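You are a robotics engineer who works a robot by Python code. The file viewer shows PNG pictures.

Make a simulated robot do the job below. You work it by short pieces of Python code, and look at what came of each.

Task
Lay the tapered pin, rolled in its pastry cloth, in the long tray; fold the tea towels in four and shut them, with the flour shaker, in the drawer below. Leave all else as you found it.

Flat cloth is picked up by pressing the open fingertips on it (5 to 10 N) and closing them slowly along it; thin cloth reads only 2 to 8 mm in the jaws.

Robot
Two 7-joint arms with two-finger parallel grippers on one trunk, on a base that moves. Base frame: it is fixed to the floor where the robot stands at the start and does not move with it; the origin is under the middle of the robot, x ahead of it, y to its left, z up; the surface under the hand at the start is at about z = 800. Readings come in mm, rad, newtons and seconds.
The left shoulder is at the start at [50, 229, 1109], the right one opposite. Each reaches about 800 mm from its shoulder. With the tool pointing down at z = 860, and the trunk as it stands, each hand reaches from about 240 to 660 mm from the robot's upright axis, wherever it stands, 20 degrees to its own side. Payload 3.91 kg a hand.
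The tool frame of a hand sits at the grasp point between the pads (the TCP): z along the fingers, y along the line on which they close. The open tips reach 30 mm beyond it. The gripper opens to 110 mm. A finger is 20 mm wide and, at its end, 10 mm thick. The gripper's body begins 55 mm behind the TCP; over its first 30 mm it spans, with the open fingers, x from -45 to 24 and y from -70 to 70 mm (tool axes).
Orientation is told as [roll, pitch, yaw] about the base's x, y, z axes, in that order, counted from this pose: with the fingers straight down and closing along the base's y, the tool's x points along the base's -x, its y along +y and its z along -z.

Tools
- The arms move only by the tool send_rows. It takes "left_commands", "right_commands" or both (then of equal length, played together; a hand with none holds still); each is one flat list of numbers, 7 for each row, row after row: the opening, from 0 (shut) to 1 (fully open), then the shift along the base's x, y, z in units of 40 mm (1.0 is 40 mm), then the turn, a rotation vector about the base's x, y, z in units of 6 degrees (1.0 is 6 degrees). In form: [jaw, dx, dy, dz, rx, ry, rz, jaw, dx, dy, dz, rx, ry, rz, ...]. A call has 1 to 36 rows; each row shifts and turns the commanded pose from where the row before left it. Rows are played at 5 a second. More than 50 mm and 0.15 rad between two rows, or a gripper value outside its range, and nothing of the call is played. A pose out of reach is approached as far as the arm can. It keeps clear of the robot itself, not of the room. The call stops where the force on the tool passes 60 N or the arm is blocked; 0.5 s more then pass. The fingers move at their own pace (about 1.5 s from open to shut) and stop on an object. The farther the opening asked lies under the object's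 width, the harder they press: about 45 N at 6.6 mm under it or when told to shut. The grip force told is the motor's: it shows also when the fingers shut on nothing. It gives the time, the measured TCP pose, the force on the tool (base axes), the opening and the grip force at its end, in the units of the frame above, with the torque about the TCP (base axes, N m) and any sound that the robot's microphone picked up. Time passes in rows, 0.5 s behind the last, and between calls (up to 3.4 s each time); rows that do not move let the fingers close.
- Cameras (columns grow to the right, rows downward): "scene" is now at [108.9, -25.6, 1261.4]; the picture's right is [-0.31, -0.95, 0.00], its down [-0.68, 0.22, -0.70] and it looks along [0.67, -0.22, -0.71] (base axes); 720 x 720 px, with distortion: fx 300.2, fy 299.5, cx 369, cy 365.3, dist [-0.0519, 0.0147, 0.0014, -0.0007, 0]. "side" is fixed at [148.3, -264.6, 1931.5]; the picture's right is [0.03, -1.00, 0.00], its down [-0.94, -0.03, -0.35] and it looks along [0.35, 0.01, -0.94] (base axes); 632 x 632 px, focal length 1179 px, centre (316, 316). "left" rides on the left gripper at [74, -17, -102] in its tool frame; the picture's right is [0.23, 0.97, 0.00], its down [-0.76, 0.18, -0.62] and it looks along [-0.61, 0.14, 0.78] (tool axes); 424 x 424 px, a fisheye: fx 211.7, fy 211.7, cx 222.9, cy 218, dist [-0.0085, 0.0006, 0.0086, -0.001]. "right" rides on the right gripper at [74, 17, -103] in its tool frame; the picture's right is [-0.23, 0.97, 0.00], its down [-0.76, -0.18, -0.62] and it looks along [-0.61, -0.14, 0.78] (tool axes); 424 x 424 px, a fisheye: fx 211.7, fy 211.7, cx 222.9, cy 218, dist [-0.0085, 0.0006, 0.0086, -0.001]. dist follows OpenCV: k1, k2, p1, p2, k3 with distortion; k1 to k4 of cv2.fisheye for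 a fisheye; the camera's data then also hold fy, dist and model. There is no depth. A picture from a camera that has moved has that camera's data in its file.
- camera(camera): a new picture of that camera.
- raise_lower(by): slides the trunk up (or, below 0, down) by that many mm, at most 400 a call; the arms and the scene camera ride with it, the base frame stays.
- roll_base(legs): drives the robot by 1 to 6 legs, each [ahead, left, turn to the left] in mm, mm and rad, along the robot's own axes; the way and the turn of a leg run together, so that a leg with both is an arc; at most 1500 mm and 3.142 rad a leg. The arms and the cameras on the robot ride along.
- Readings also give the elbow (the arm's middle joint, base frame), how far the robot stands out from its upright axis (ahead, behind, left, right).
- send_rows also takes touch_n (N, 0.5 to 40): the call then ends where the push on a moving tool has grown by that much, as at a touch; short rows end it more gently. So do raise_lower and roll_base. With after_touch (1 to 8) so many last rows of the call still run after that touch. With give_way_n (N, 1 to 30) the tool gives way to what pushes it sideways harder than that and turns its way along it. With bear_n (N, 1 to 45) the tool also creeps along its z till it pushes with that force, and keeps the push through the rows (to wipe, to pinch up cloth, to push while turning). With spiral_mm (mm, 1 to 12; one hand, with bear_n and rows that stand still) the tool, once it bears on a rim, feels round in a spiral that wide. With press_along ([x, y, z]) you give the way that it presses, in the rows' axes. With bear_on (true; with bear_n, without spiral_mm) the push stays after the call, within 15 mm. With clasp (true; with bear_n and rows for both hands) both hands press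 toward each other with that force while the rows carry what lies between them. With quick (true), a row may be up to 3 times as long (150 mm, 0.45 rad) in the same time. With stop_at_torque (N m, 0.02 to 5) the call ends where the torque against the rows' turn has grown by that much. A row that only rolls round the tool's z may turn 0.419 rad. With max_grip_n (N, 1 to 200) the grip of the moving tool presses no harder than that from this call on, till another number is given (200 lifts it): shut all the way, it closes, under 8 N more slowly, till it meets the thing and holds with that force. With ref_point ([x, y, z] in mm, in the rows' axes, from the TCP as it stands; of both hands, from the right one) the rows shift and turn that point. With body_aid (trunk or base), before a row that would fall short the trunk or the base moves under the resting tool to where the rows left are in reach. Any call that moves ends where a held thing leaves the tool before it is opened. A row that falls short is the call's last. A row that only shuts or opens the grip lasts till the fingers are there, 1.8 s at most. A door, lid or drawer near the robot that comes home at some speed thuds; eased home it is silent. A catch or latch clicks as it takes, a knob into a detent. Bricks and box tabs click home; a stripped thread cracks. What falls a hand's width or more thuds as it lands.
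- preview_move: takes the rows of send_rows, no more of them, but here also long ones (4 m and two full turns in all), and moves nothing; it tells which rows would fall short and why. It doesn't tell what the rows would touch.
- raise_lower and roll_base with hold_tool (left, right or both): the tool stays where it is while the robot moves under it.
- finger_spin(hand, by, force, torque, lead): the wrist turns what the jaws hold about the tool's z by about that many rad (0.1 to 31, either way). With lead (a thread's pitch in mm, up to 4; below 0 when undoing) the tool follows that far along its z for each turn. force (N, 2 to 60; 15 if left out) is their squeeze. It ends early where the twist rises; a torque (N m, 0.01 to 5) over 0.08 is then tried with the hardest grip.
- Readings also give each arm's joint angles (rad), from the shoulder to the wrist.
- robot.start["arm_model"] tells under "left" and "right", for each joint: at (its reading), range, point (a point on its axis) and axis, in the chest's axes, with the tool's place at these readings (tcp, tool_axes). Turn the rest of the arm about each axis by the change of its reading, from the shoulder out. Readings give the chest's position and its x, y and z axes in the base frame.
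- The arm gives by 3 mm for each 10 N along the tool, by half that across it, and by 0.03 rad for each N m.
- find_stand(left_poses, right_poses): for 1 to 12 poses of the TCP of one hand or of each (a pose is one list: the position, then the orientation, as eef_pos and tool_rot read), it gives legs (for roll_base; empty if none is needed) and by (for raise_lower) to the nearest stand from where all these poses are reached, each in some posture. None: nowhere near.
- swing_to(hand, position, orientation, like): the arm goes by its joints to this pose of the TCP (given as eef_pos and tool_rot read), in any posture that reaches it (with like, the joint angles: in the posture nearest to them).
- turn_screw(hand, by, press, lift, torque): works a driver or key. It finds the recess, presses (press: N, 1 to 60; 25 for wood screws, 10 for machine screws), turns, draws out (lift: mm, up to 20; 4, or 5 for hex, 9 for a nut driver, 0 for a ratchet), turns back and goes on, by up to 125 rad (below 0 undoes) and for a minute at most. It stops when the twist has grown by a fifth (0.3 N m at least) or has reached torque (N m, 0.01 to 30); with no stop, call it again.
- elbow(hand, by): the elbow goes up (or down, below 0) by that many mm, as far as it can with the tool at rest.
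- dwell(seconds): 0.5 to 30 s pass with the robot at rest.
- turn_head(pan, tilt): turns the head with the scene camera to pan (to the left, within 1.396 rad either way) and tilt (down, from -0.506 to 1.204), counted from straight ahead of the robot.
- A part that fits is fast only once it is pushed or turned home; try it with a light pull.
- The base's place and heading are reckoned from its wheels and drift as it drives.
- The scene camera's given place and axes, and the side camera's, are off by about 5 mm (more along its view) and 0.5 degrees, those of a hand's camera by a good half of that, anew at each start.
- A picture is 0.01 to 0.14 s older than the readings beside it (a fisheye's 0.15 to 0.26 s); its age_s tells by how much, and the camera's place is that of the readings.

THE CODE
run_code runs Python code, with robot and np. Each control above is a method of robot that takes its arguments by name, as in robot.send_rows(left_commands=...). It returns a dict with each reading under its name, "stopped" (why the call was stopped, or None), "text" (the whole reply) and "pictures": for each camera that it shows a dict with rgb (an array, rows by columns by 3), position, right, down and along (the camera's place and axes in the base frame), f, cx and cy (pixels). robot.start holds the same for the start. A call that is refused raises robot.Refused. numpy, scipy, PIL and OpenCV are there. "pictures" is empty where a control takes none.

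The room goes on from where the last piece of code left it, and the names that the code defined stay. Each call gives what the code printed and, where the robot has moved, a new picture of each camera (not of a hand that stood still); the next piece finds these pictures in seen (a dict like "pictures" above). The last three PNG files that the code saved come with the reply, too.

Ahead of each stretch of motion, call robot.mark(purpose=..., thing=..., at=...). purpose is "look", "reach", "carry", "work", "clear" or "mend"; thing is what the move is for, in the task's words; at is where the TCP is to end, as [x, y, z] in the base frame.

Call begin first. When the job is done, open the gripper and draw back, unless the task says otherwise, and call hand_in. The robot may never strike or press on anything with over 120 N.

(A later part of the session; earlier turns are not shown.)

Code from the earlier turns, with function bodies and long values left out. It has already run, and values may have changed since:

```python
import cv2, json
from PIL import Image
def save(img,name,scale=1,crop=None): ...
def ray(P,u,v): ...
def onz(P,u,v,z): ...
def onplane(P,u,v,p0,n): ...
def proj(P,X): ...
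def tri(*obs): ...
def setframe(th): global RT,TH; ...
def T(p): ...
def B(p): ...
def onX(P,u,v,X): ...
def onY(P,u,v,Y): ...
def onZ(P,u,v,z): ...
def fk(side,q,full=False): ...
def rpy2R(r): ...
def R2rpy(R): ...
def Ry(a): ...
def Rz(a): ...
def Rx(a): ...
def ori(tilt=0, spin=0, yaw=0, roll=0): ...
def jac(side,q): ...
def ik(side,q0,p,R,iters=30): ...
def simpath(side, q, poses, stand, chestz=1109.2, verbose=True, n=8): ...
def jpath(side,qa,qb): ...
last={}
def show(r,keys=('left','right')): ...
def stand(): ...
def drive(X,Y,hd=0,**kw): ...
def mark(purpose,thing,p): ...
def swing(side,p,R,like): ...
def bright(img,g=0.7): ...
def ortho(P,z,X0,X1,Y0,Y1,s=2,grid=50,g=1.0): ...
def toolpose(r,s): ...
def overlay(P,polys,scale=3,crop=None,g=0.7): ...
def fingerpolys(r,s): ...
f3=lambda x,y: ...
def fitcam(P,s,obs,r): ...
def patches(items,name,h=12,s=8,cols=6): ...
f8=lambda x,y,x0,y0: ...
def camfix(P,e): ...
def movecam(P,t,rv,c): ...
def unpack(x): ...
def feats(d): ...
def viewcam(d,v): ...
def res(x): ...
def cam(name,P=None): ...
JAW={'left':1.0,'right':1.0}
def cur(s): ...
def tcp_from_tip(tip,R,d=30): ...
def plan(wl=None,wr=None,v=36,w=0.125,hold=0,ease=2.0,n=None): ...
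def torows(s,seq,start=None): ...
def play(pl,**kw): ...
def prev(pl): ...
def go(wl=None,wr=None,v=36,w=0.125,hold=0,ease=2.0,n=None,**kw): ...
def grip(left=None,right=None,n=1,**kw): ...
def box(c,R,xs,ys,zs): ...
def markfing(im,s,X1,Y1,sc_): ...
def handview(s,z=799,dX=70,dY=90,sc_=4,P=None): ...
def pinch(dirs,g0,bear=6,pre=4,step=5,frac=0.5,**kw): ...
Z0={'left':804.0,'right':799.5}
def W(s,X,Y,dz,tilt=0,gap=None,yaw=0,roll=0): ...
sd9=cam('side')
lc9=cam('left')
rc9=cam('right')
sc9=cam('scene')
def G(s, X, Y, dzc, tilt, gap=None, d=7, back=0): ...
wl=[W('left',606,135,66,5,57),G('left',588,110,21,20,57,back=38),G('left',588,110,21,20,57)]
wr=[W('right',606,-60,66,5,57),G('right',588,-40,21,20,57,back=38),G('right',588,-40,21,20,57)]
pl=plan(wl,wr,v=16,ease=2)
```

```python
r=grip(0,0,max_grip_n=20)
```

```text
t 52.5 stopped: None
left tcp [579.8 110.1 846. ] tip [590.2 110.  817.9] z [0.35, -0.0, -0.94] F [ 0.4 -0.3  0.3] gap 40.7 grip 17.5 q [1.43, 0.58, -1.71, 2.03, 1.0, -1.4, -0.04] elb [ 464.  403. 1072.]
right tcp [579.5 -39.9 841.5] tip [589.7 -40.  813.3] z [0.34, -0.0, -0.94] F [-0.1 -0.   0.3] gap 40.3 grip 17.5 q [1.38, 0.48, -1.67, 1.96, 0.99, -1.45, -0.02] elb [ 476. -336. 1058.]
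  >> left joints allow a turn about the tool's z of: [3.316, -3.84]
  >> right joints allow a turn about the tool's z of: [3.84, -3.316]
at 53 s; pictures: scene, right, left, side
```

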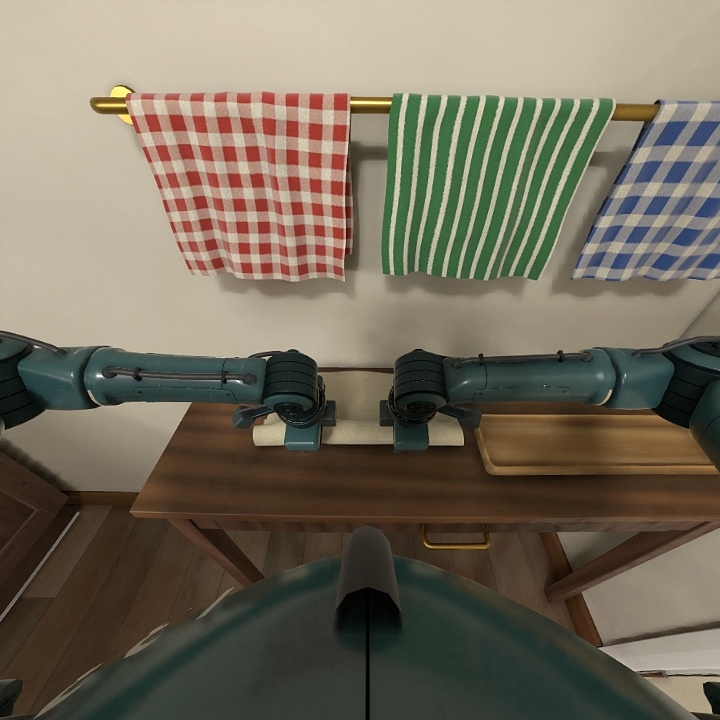

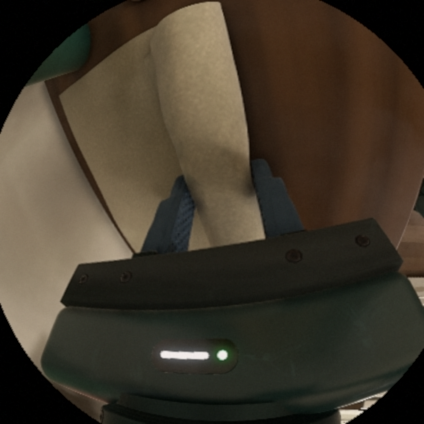

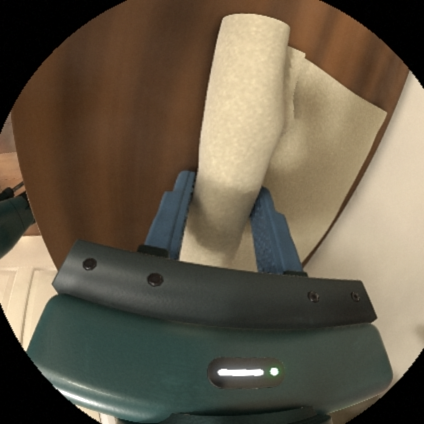

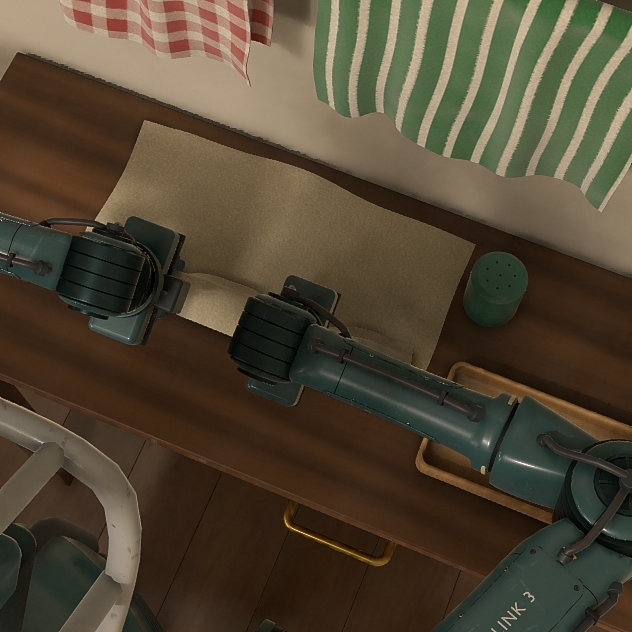

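```python
seq=[(576,40,5),(547,44,-25),(522,42,-54),(512,34,-52),(504,27.5,-40),(500,23.5,-30)]
mark("work","tapered pin in its pastry cloth",[511,-40,842])
pl=plan([G('left',X,110,dz,t) for X,dz,t in seq],[G('right',X,-40,dz,t) for X,dz,t in seq],v=14,w=0.09,ease=2); prev(pl)
```

```text
preview 22 rows: every row is in reach
at 53 s; pictures: scene, side
```

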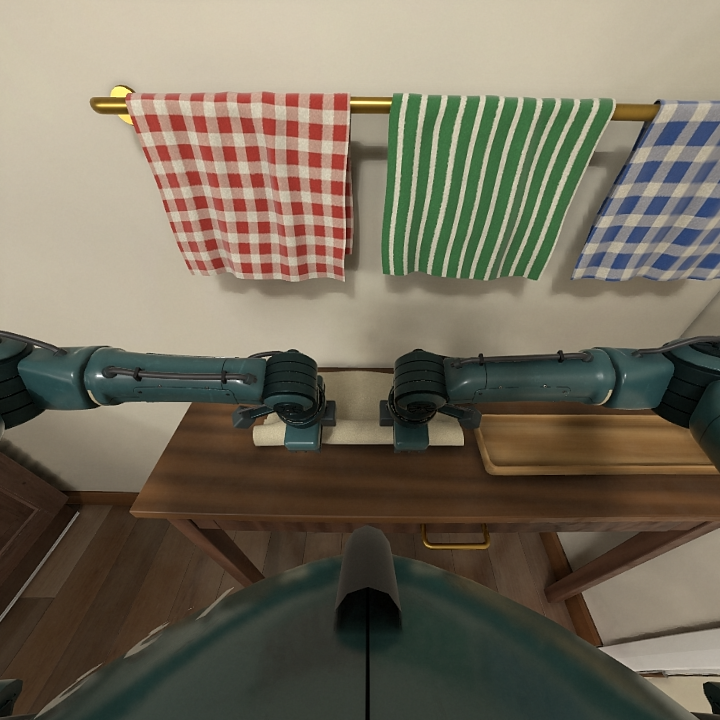

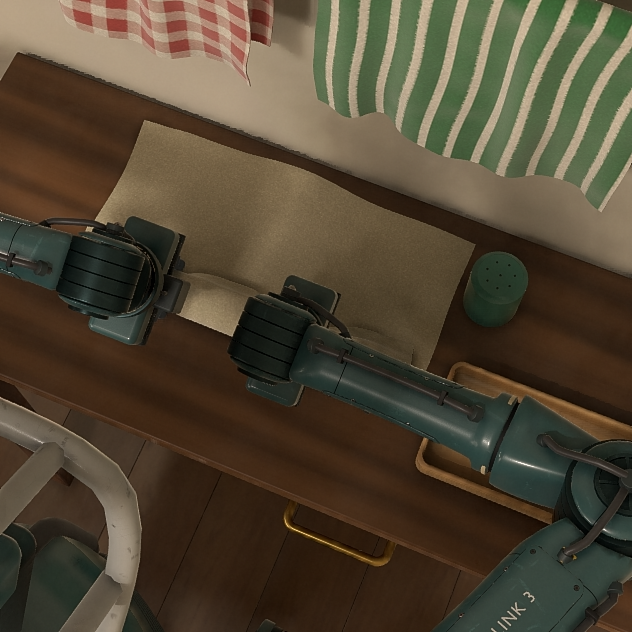

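```python
r=play(pl)
```

```text
t 57.4 stopped: None
left tcp [511.4 110.2 847.9] tip [496.4 110.3 821.9] z [-0.5, 0.0, -0.87] F [ 0.3  0.2 -1.2] gap 40.0 grip 18.2 q [1.45, 0.48, -1.72, 1.65, 1.92, -1.58, -0.43] elb [ 479.  374. 1075.]
right tcp [511.7 -40.6 843.5] tip [496.8 -40.5 817.5] z [-0.5, 0.0, -0.87] F [-0.5 -0.7 -0.2] gap 40.0 grip 17.1 q [1.44, 0.39, -1.73, 1.6, 1.93, -1.56, -0.41] elb [ 488. -310. 1072.]
  >> left joints allow a turn about the tool's z of: [2.618, -3.84]
  >> right joints allow a turn about the tool's z of: [3.84, -2.618]
at 57 s; pictures: scene, right, left, side
```

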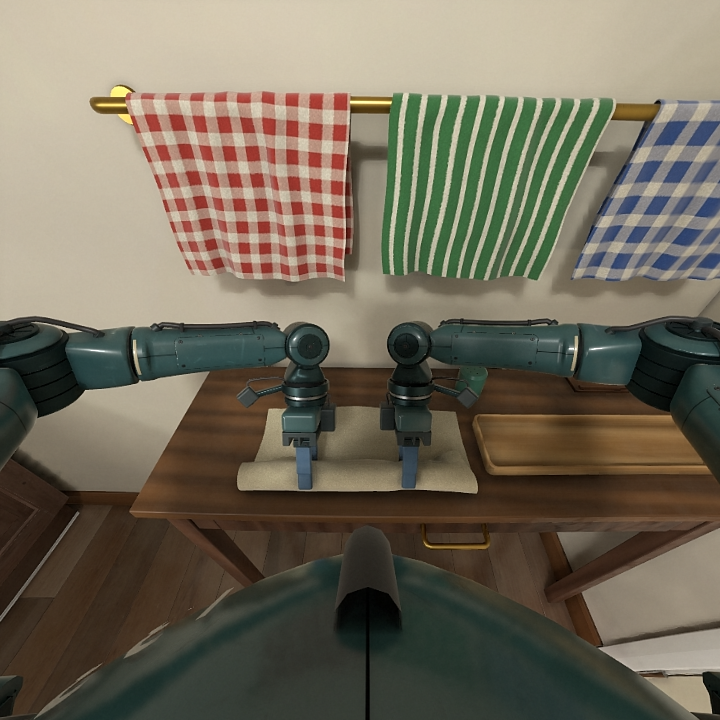

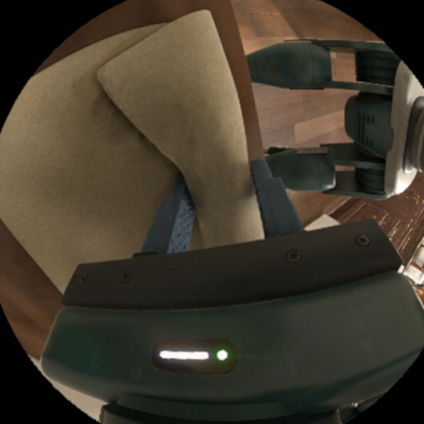

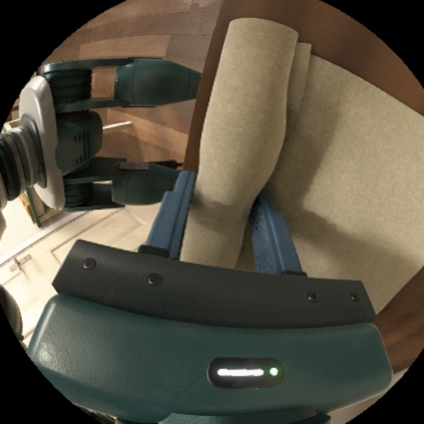

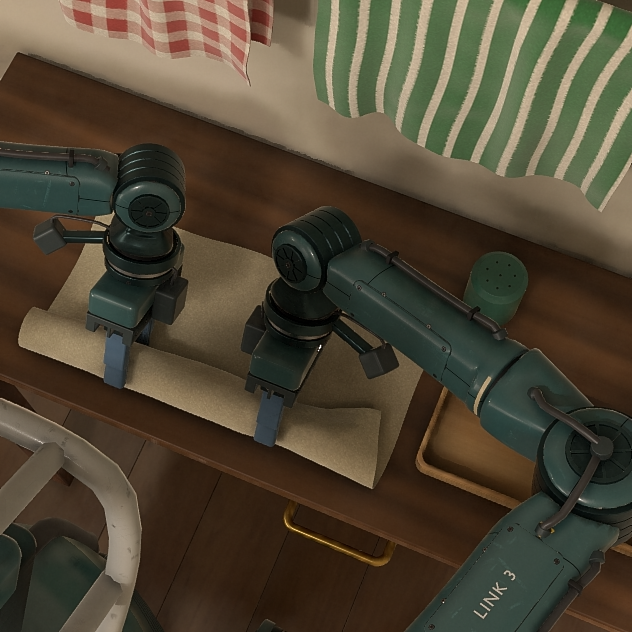

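```python
sd9=cam('side'); lc9=cam('left'); rc9=cam('right'); sc9=cam('scene')
Image.fromarray(ortho(sd9,825,440,700,-200,260,3,grid=20,g=.8)).save('a.png')
Image.fromarray(np.hstack([cv2.resize(bright(lc9['rgb'])[0:280,140:340],None,fx=3.5,fy=3.5,interpolation=cv2.INTER_CUBIC),cv2.resize(bright(rc9['rgb'])[0:280,70:290],None,fx=3.5,fy=3.5,interpolation=cv2.INTER_CUBIC)])).save('b.png')
save(sc9['rgb'],'c.png',5,(225,400,495,510))
print('corner',tri((sd9,381,410),(rc9,96,73)),T(tri((sd9,381,410),(rc9,96,73))[0]))
```

```text
corner (array([ 468.6, -318.5,  812.9]), [2.3, 2.3]) [ 550.  -136.2  812.9]
at 57 s; pictures: a.png, b.png, c.png
```

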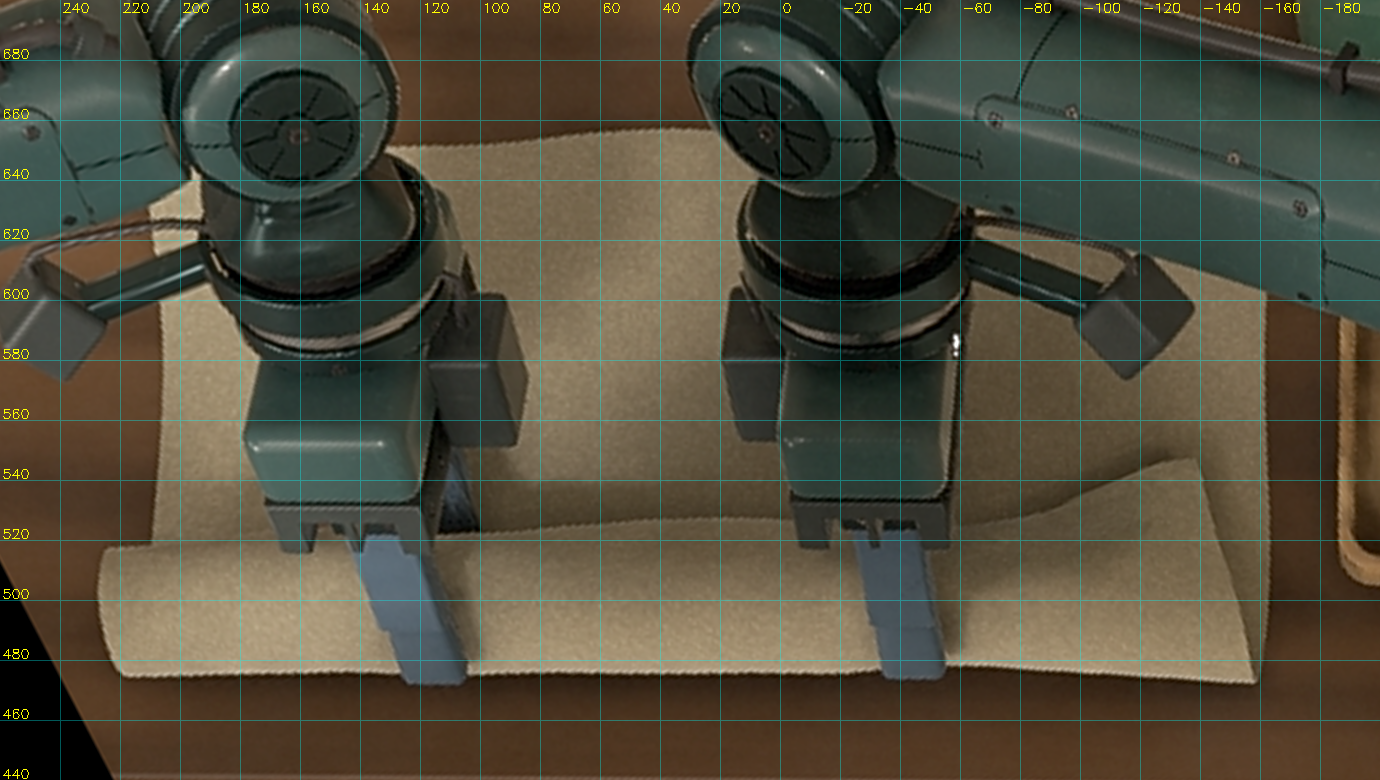

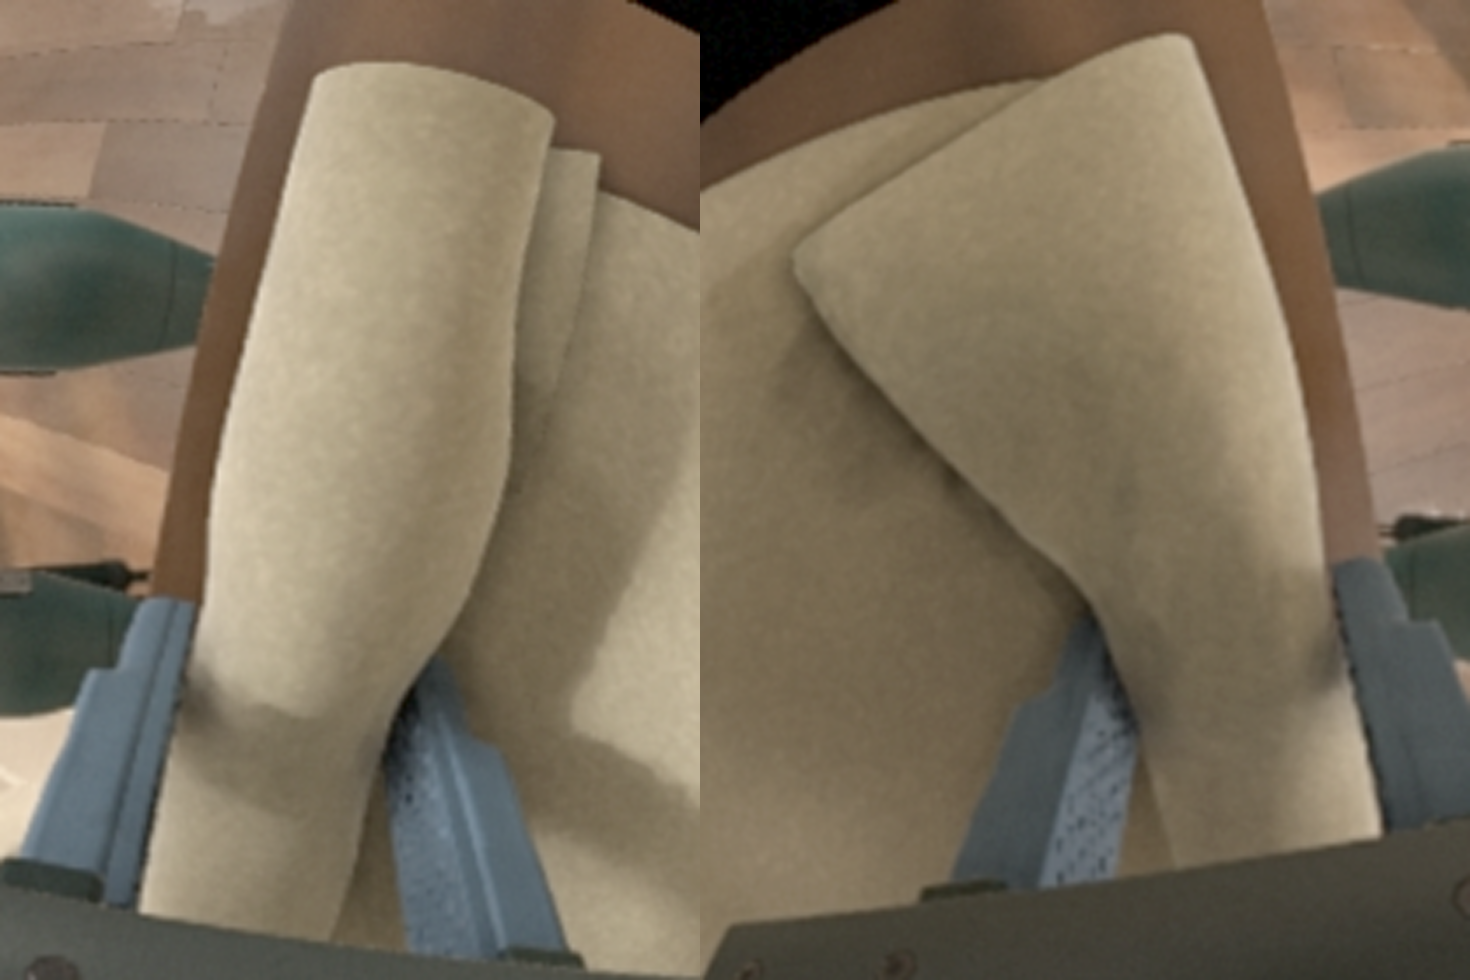

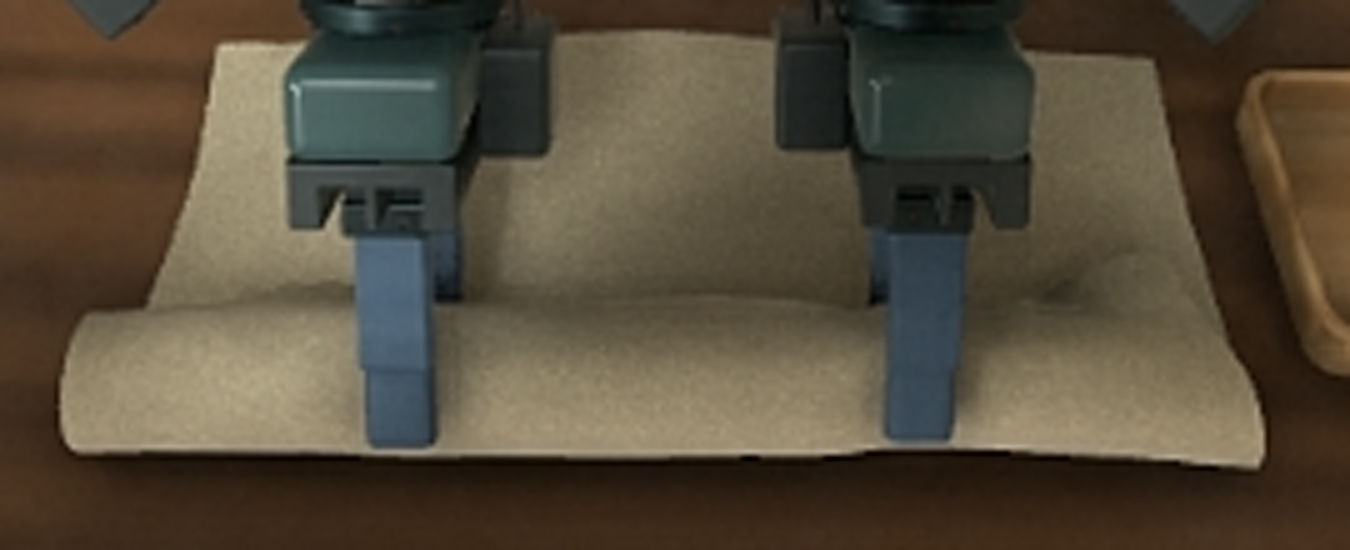

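```python
mark("clear","tapered pin in its pastry cloth",[505,-40,880])
def Gs(s,X,Y,dzc,tilt,gap,side,back=0):
    p,R,g=G(s,X,Y,dzc,tilt,gap,back=back); far=np.array([np.cos(np.radians(tilt)),0,np.sin(np.radians(tilt))]); return (p+side*far,R,g)
r=go([Gs('left',500,110,22.5,-29,0,0),Gs('left',500,110,22.5,-28,54,-4)],[Gs('right',500,-40,22.5,-29,0,0),Gs('right',500,-40,22.5,-28,54,-4)],n=3,ease=.1)
wl=[Gs('left',500,110,22.5,-20,54,-2,back=30),W('left',497,110,60,-6,54),W('left',472,110,56,0,20)]
wr=[Gs('right',500,-40,22.5,-20,54,-2,back=30),W('right',497,-40,60,-6,54),W('right',472,-40,56,0,20)]
r=go(wl,wr,v=14,ease=1.5,hold=1)
```

```text
t 58.3 stopped: None
left tcp [507.6 109.5 849.3] tip [493.5 109.6 822.9] z [-0.47, 0.0, -0.88] F [ 0.3 -0.1  0.1] gap 54.0 grip 0.0 q [1.45, 0.49, -1.72, 1.69, 1.9, -1.56, -0.4] elb [ 477.  378. 1077.]
right tcp [507.6 -39.1 843.5] tip [493.4 -39.1 817.1] z [-0.47, 0.0, -0.88] F [ 0.4 -0.1  0.5] gap 54.0 grip 0.1 q [1.45, 0.4, -1.73, 1.63, 1.91, -1.54, -0.36] elb [ 488. -312. 1074.]
  >> left joints allow a turn about the tool's z of: [2.618, -3.84]
  >> right joints allow a turn about the tool's z of: [3.84, -2.618]
t 60.5 stopped: None
left tcp [471.5 110.1 889.6] tip [471.6 110.  859.6] z [0.01, -0.0, -1.0] F [ 0.3 -0.2  0.5] gap 30.0 grip 0.1 q [1.63, 0.6, -1.75, 2.22, 1.51, -1.42, 0.05] elb [ 463.  408. 1124.]
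right tcp [471.6 -40.9 886. ] tip [471.7 -41.  856. ] z [0.0, -0.0, -1.0] F [0.2 0.1 0.2] gap 30.0 grip 0.0 q [1.62, 0.49, -1.75, 2.15, 1.52, -1.42, 0.1] elb [ 480. -338. 1122.]
  >> left joints allow a turn about the tool's z of: [2.967, -2.967]
  >> right joints allow a turn about the tool's z of: [2.967, -2.967]
at 61 s; pictures: scene, right, left, side
```

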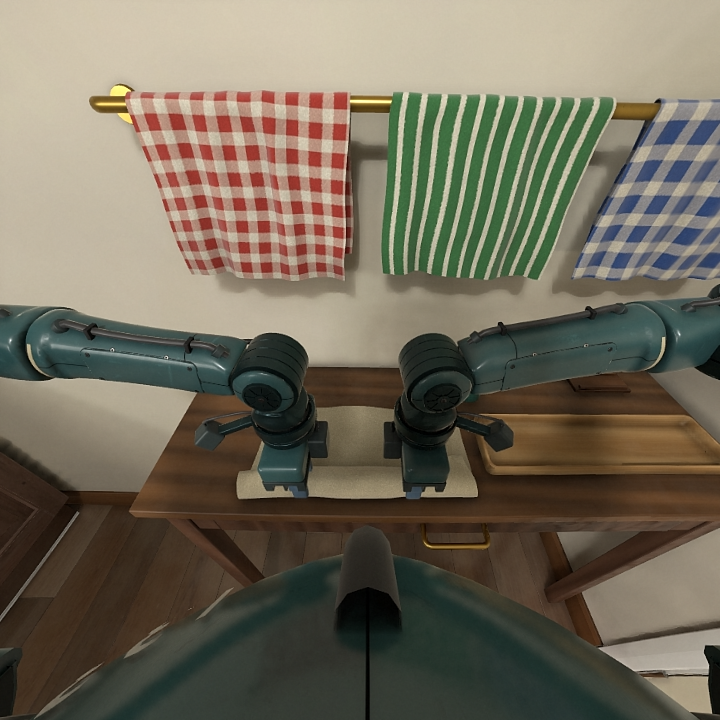

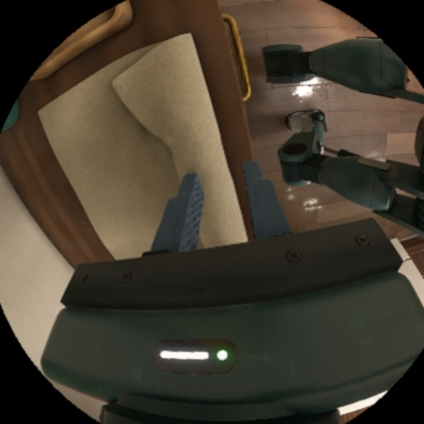

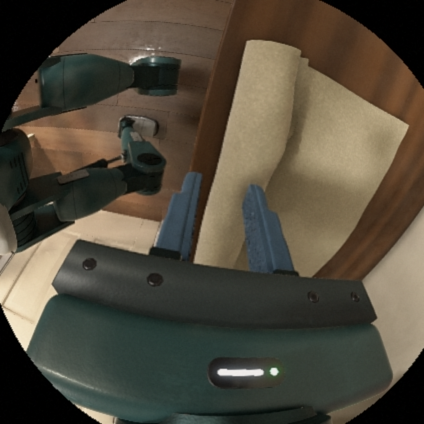

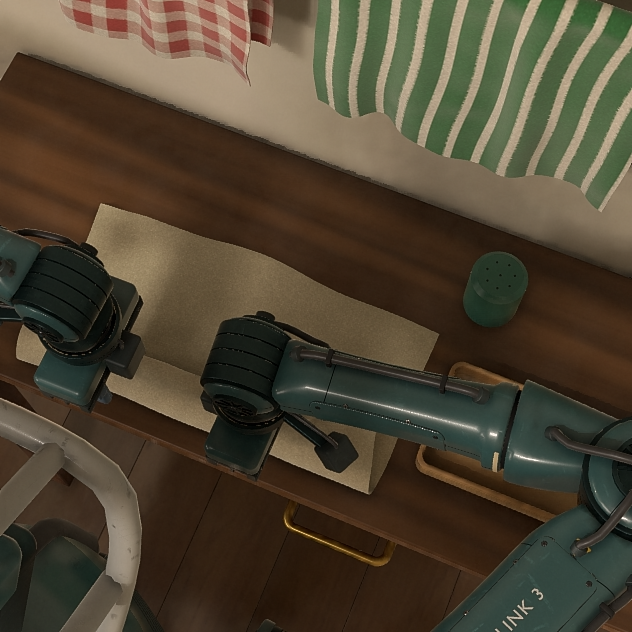

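```python
old=cam('side')
def snap(name):
    r=robot.camera(camera=name); seen[name]=r['pictures'][name]; last.update({k:v for k,v in r.items() if k not in('pictures','text','stopped')}); return cam(name)
new=snap('side'); snap('left'); snap('right')
Image.fromarray(np.vstack([ortho(old,826,440,560,-200,260,3,grid=20,g=.8),ortho(new,826,440,560,-200,260,3,grid=20,g=.8)])).save('a.png')
Image.fromarray(np.hstack([handview('left',826),handview('right',821.5)])).save('b.png')
print(last['time'],last['left_finger_gap'],T(seen['left']['position']),T(seen['right']['position']))
```

```text
60.5 30.0 [453.6 184.6 992. ] [ 454.2 -114.5  988.8]
at 61 s; pictures: a.png, b.png
```

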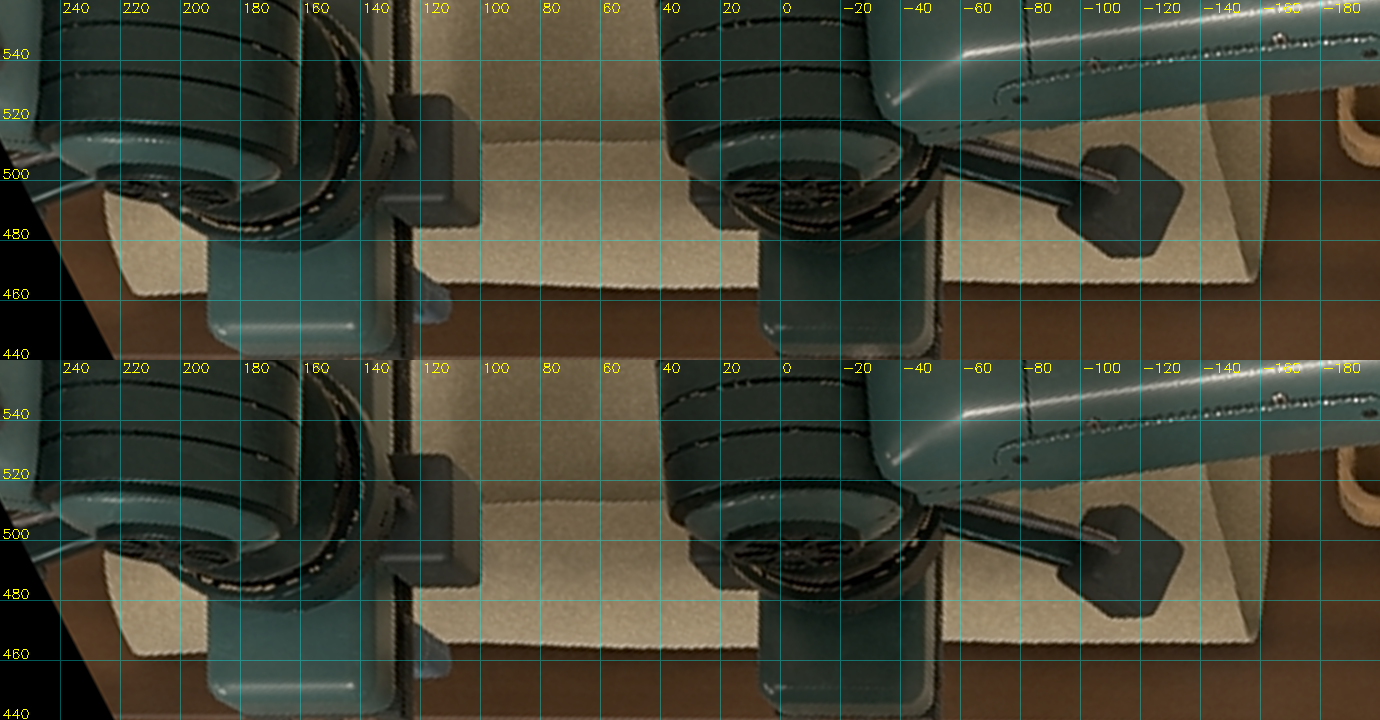

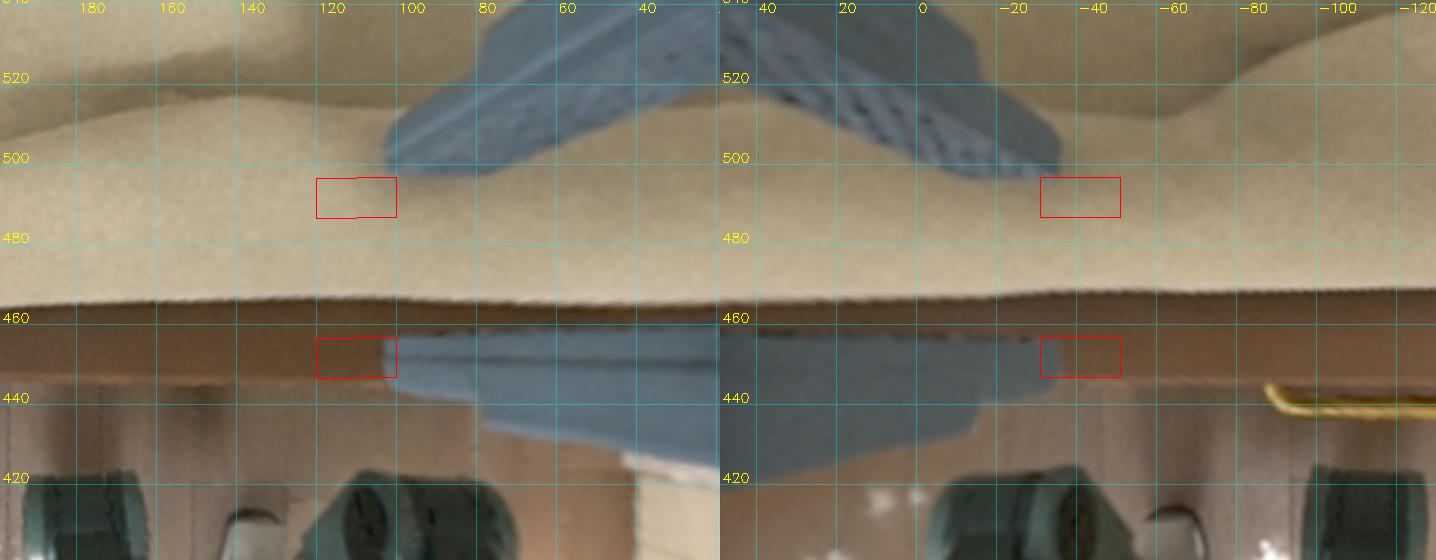

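```python
def stroke(xc,R=23.,hg=11.,th=10.,phi0=-27,phi1=33,dx=3.3):
    e=hg+th; hx=xc+R*np.sin(np.radians(phi0))-e; hz=R*np.cos(np.radians(phi0)); pts=[(hx,hz,xc)]; acc=0
    while True:
        s=xc-hx; cands=[np.clip(s,hg,e),np.clip(s,-e,-hg)]; c=min(cands,key=lambda c:abs(c-s))
        phi=np.arcsin(np.clip((c-s)/R,-1,1))
        if s<-e and phi>np.radians(phi1): break
        d=0.05; xc+=d; hx+=d*(1+np.cos(phi)); hz=R*np.cos(phi); acc+=d
        if acc>=dx: pts.append((hx,hz,xc)); acc=0
    pts.append((hx,hz,xc)); return np.array(pts)
st=stroke(489.5); print(len(st),st[[0,-1]])
YL,YR=106,-44
mark("reach","tapered pin in its pastry cloth",[st[0,0],YR,872])
r=go([W('left',st[0,0],YL,22+st[0,1]+5,0,20)],[W('right',st[0,0],YR,22+st[0,1]+5,0,20)],v=8,ease=1)
r=go([W('left',st[0,0],YL,22+st[0,1]-5,0,20)],[W('right',st[0,0],YR,22+st[0,1]-5,0,20)],v=2,ease=.5,touch_n=2)
```

```text
22 [[458.1  20.5 489.5]
 [590.1  19.3 556.5]]
t 61.9 stopped: None
left tcp [458.2 105.6 881.2] tip [458.1 105.5 851.2] z [-0.0, -0.0, -1.0] F [ 0.3 -0.3  0.3] gap 20.4 grip 0.1 q [1.61, 0.58, -1.76, 2.24, 1.49, -1.42, 0.09] elb [ 467.  403. 1118.]
right tcp [458.4 -44.4 876.8] tip [458.4 -44.4 846.8] z [0.0, 0.0, -1.0] F [0.3 0.1 0.2] gap 18.9 grip 0.2 q [1.6, 0.5, -1.77, 2.2, 1.48, -1.41, 0.14] elb [ 479. -340. 1117.]
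  >> left joints allow a turn about the tool's z of: [2.967, -2.967]
  >> right joints allow a turn about the tool's z of: [2.793, -3.142]
t 63.4 stopped: None
left tcp [458.1 106.3 871.8] tip [458.  106.4 841.8] z [-0.0, 0.0, -1.0] F [ 0.1 -0.3  0.6] gap 20.4 grip 0.2 q [1.6, 0.58, -1.79, 2.24, 1.47, -1.4, 0.1] elb [ 468.  401. 1117.]
right tcp [458.  -43.5 867.5] tip [458.1 -43.5 837.5] z [0.0, 0.0, -1.0] F [-0.2  0.2  0.6] gap 18.9 grip 0.0 q [1.58, 0.49, -1.78, 2.2, 1.45, -1.4, 0.14] elb [ 479. -338. 1111.]
  >> left joints allow a turn about the tool's z of: [2.967, -2.967]
  >> right joints allow a turn about the tool's z of: [2.793, -3.142]
at 63 s; pictures: scene, right, left, side
```

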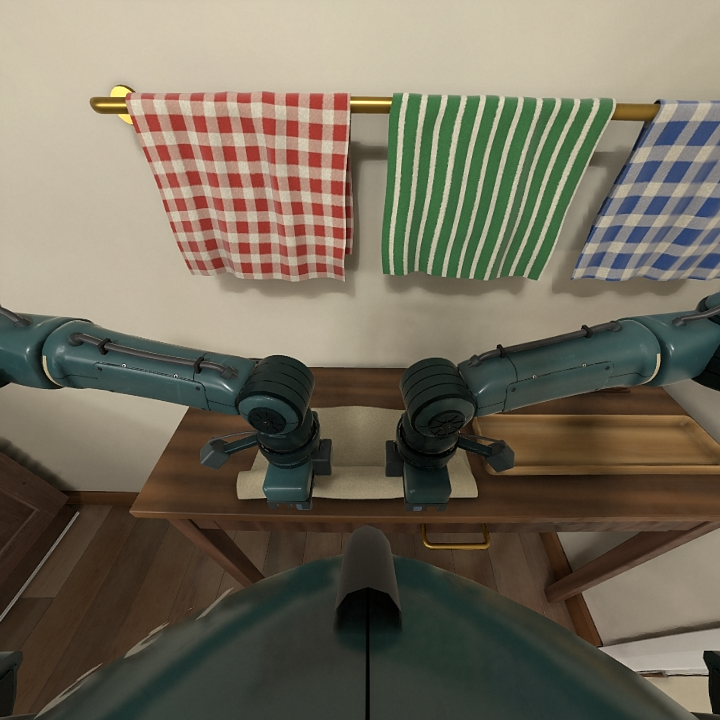

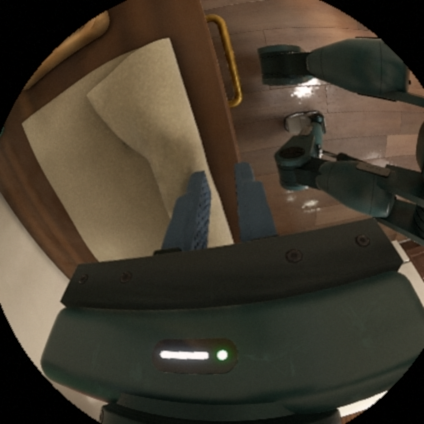

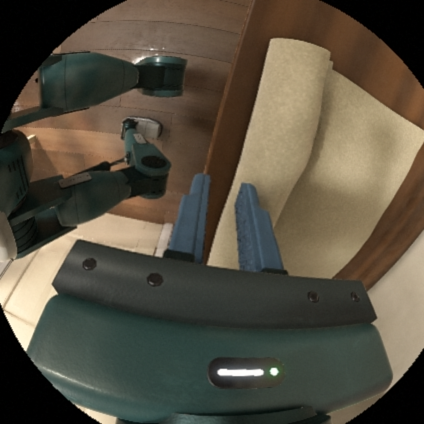

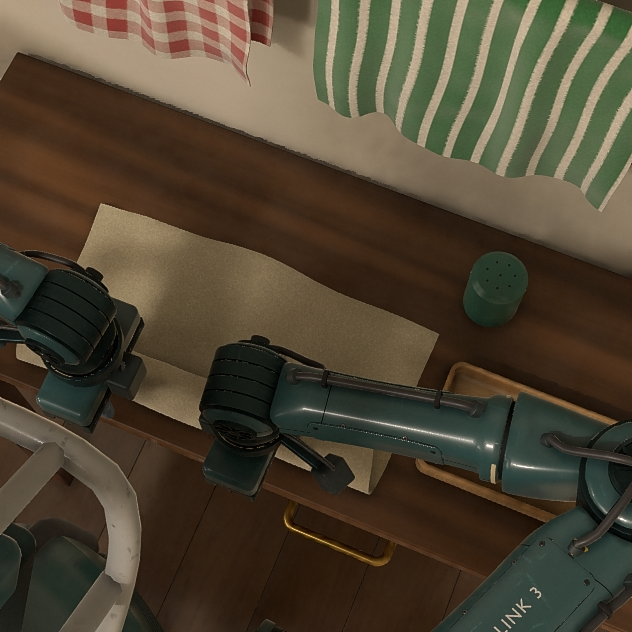

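```python
def dostroke(st,bear=4.5,pre=3,tiltend=0):
    pl={}
    for s in('left','right'):
        p,R=cur(s); tip=p+30*R[:,2]; seq=[]; sp=-90 if s=='left' else 90
        for k in range(pre):
            X=tip[0]+(st[0,0]-tip[0])*min(1,(k+1)/1.); seq.append((tcp_from_tip([X,tip[1],tip[2]],R),R,JAW[s]))
        for i in range(1,len(st)):
            t=tiltend*np.clip((i-(len(st)-7))/6.,0,1); Rr=Ry(-t)@R; piv=np.array([st[i,0]-19,tip[1],tip[2]+st[i,1]-st[0,1]])
            c=piv+Ry(-t)@np.array([19,0,0]); seq.append((tcp_from_tip(c,Rr),Rr,JAW[s]))
        pl[s]=seq
    return play(pl,bear_n=bear)
st=stroke(489.5,R=22,hg=10.5,th=8,phi0=-25,phi1=30); print(len(st),st[[0,-1]])
mark("work","tapered pin in its pastry cloth",[st[-1,0],YR,870])
r=dostroke(st)
```

```text
19 [[461.7  19.9 489.5]
 [578.1  19.1 548.5]]
t 68.1 stopped: None
left tcp [578.7 106.5 874.3] tip [578.7 106.6 844.3] z [-0.0, 0.0, -1.0] F [ 0.8 -0.1  4.4] gap 20.4 grip 0.2 q [1.58, 0.52, -1.74, 1.8, 1.54, -1.41, -0.28] elb [ 476.  384. 1113.]
right tcp [578.7 -43.1 868.4] tip [578.6 -43.2 838.4] z [-0.0, -0.0, -1.0] F [ 0.7 -0.3  3.5] gap 18.9 grip 0.0 q [1.56, 0.44, -1.73, 1.75, 1.53, -1.42, -0.25] elb [ 485. -324. 1107.]
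  >> left joints allow a turn about the tool's z of: [2.618, -3.316]
  >> right joints allow a turn about the tool's z of: [3.316, -2.618]
at 68 s; pictures: scene, right, left, side
```

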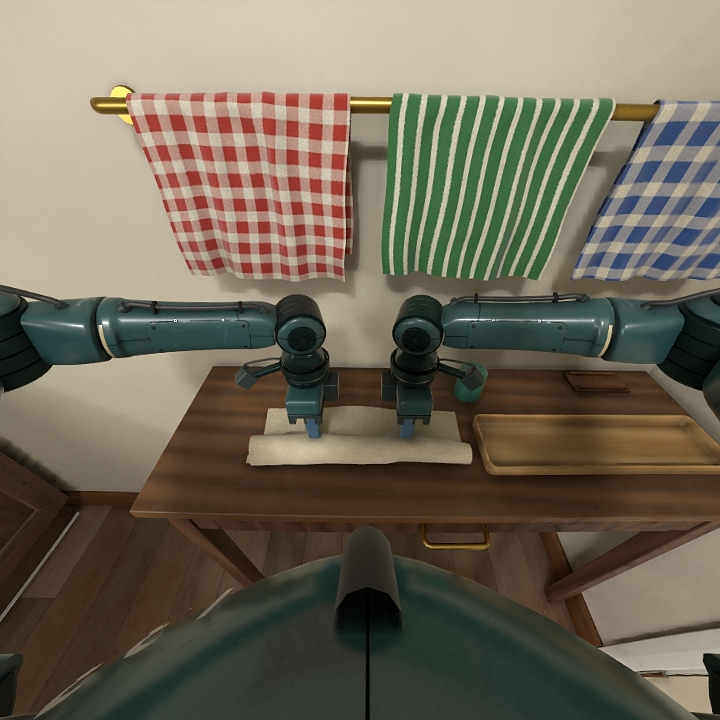

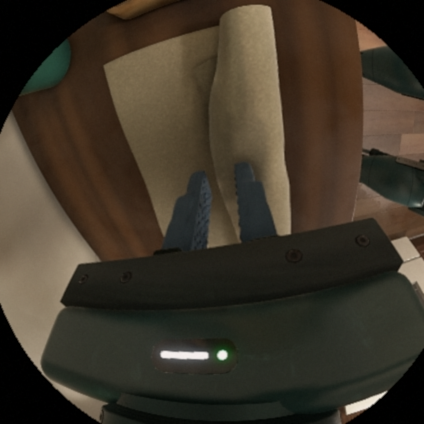

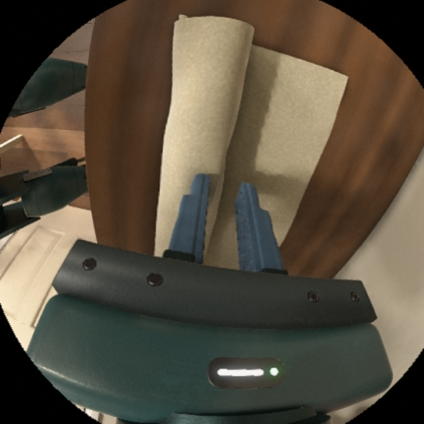

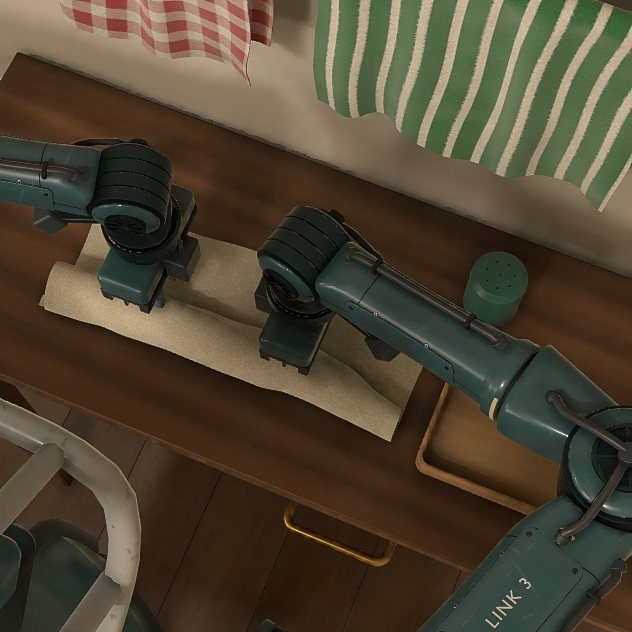

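```python
mark("work","tapered pin in its pastry cloth",[522,YR,878])
r=go([W('left',572,YL,54),W('left',535,YL,56),W('left',522,YL,49)],[W('right',572,YR,54),W('right',535,YR,56),W('right',522,YR,49)],v=16,ease=1.5)
Image.fromarray(ortho(cam('side'),826,480,700,-200,260,3,grid=20,g=.8)).save('a.png')
Image.fromarray(np.hstack([handview('left',826),handview('right',821.5)])).save('b.png')
```

```text
t 69.9 stopped: None
left tcp [522.  106.5 880.8] tip [522.  106.4 850.8] z [0.0, -0.0, -1.0] F [ 0.3 -0.4  0.2] gap 20.4 grip 0.1 q [1.59, 0.57, -1.73, 2.03, 1.52, -1.42, -0.11] elb [ 468.  399. 1115.]
right tcp [521.2 -43.7 876.7] tip [521.3 -43.8 846.7] z [0.0, -0.0, -1.0] F [-0.4 -0.   0.6] gap 18.9 grip 0.0 q [1.57, 0.49, -1.72, 1.98, 1.51, -1.44, -0.07] elb [ 480. -338. 1110.]
  >> left joints allow a turn about the tool's z of: [2.793, -3.142]
  >> right joints allow a turn about the tool's z of: [3.142, -2.793]
at 70 s; pictures: scene, right, left, side, a.png, b.png
```

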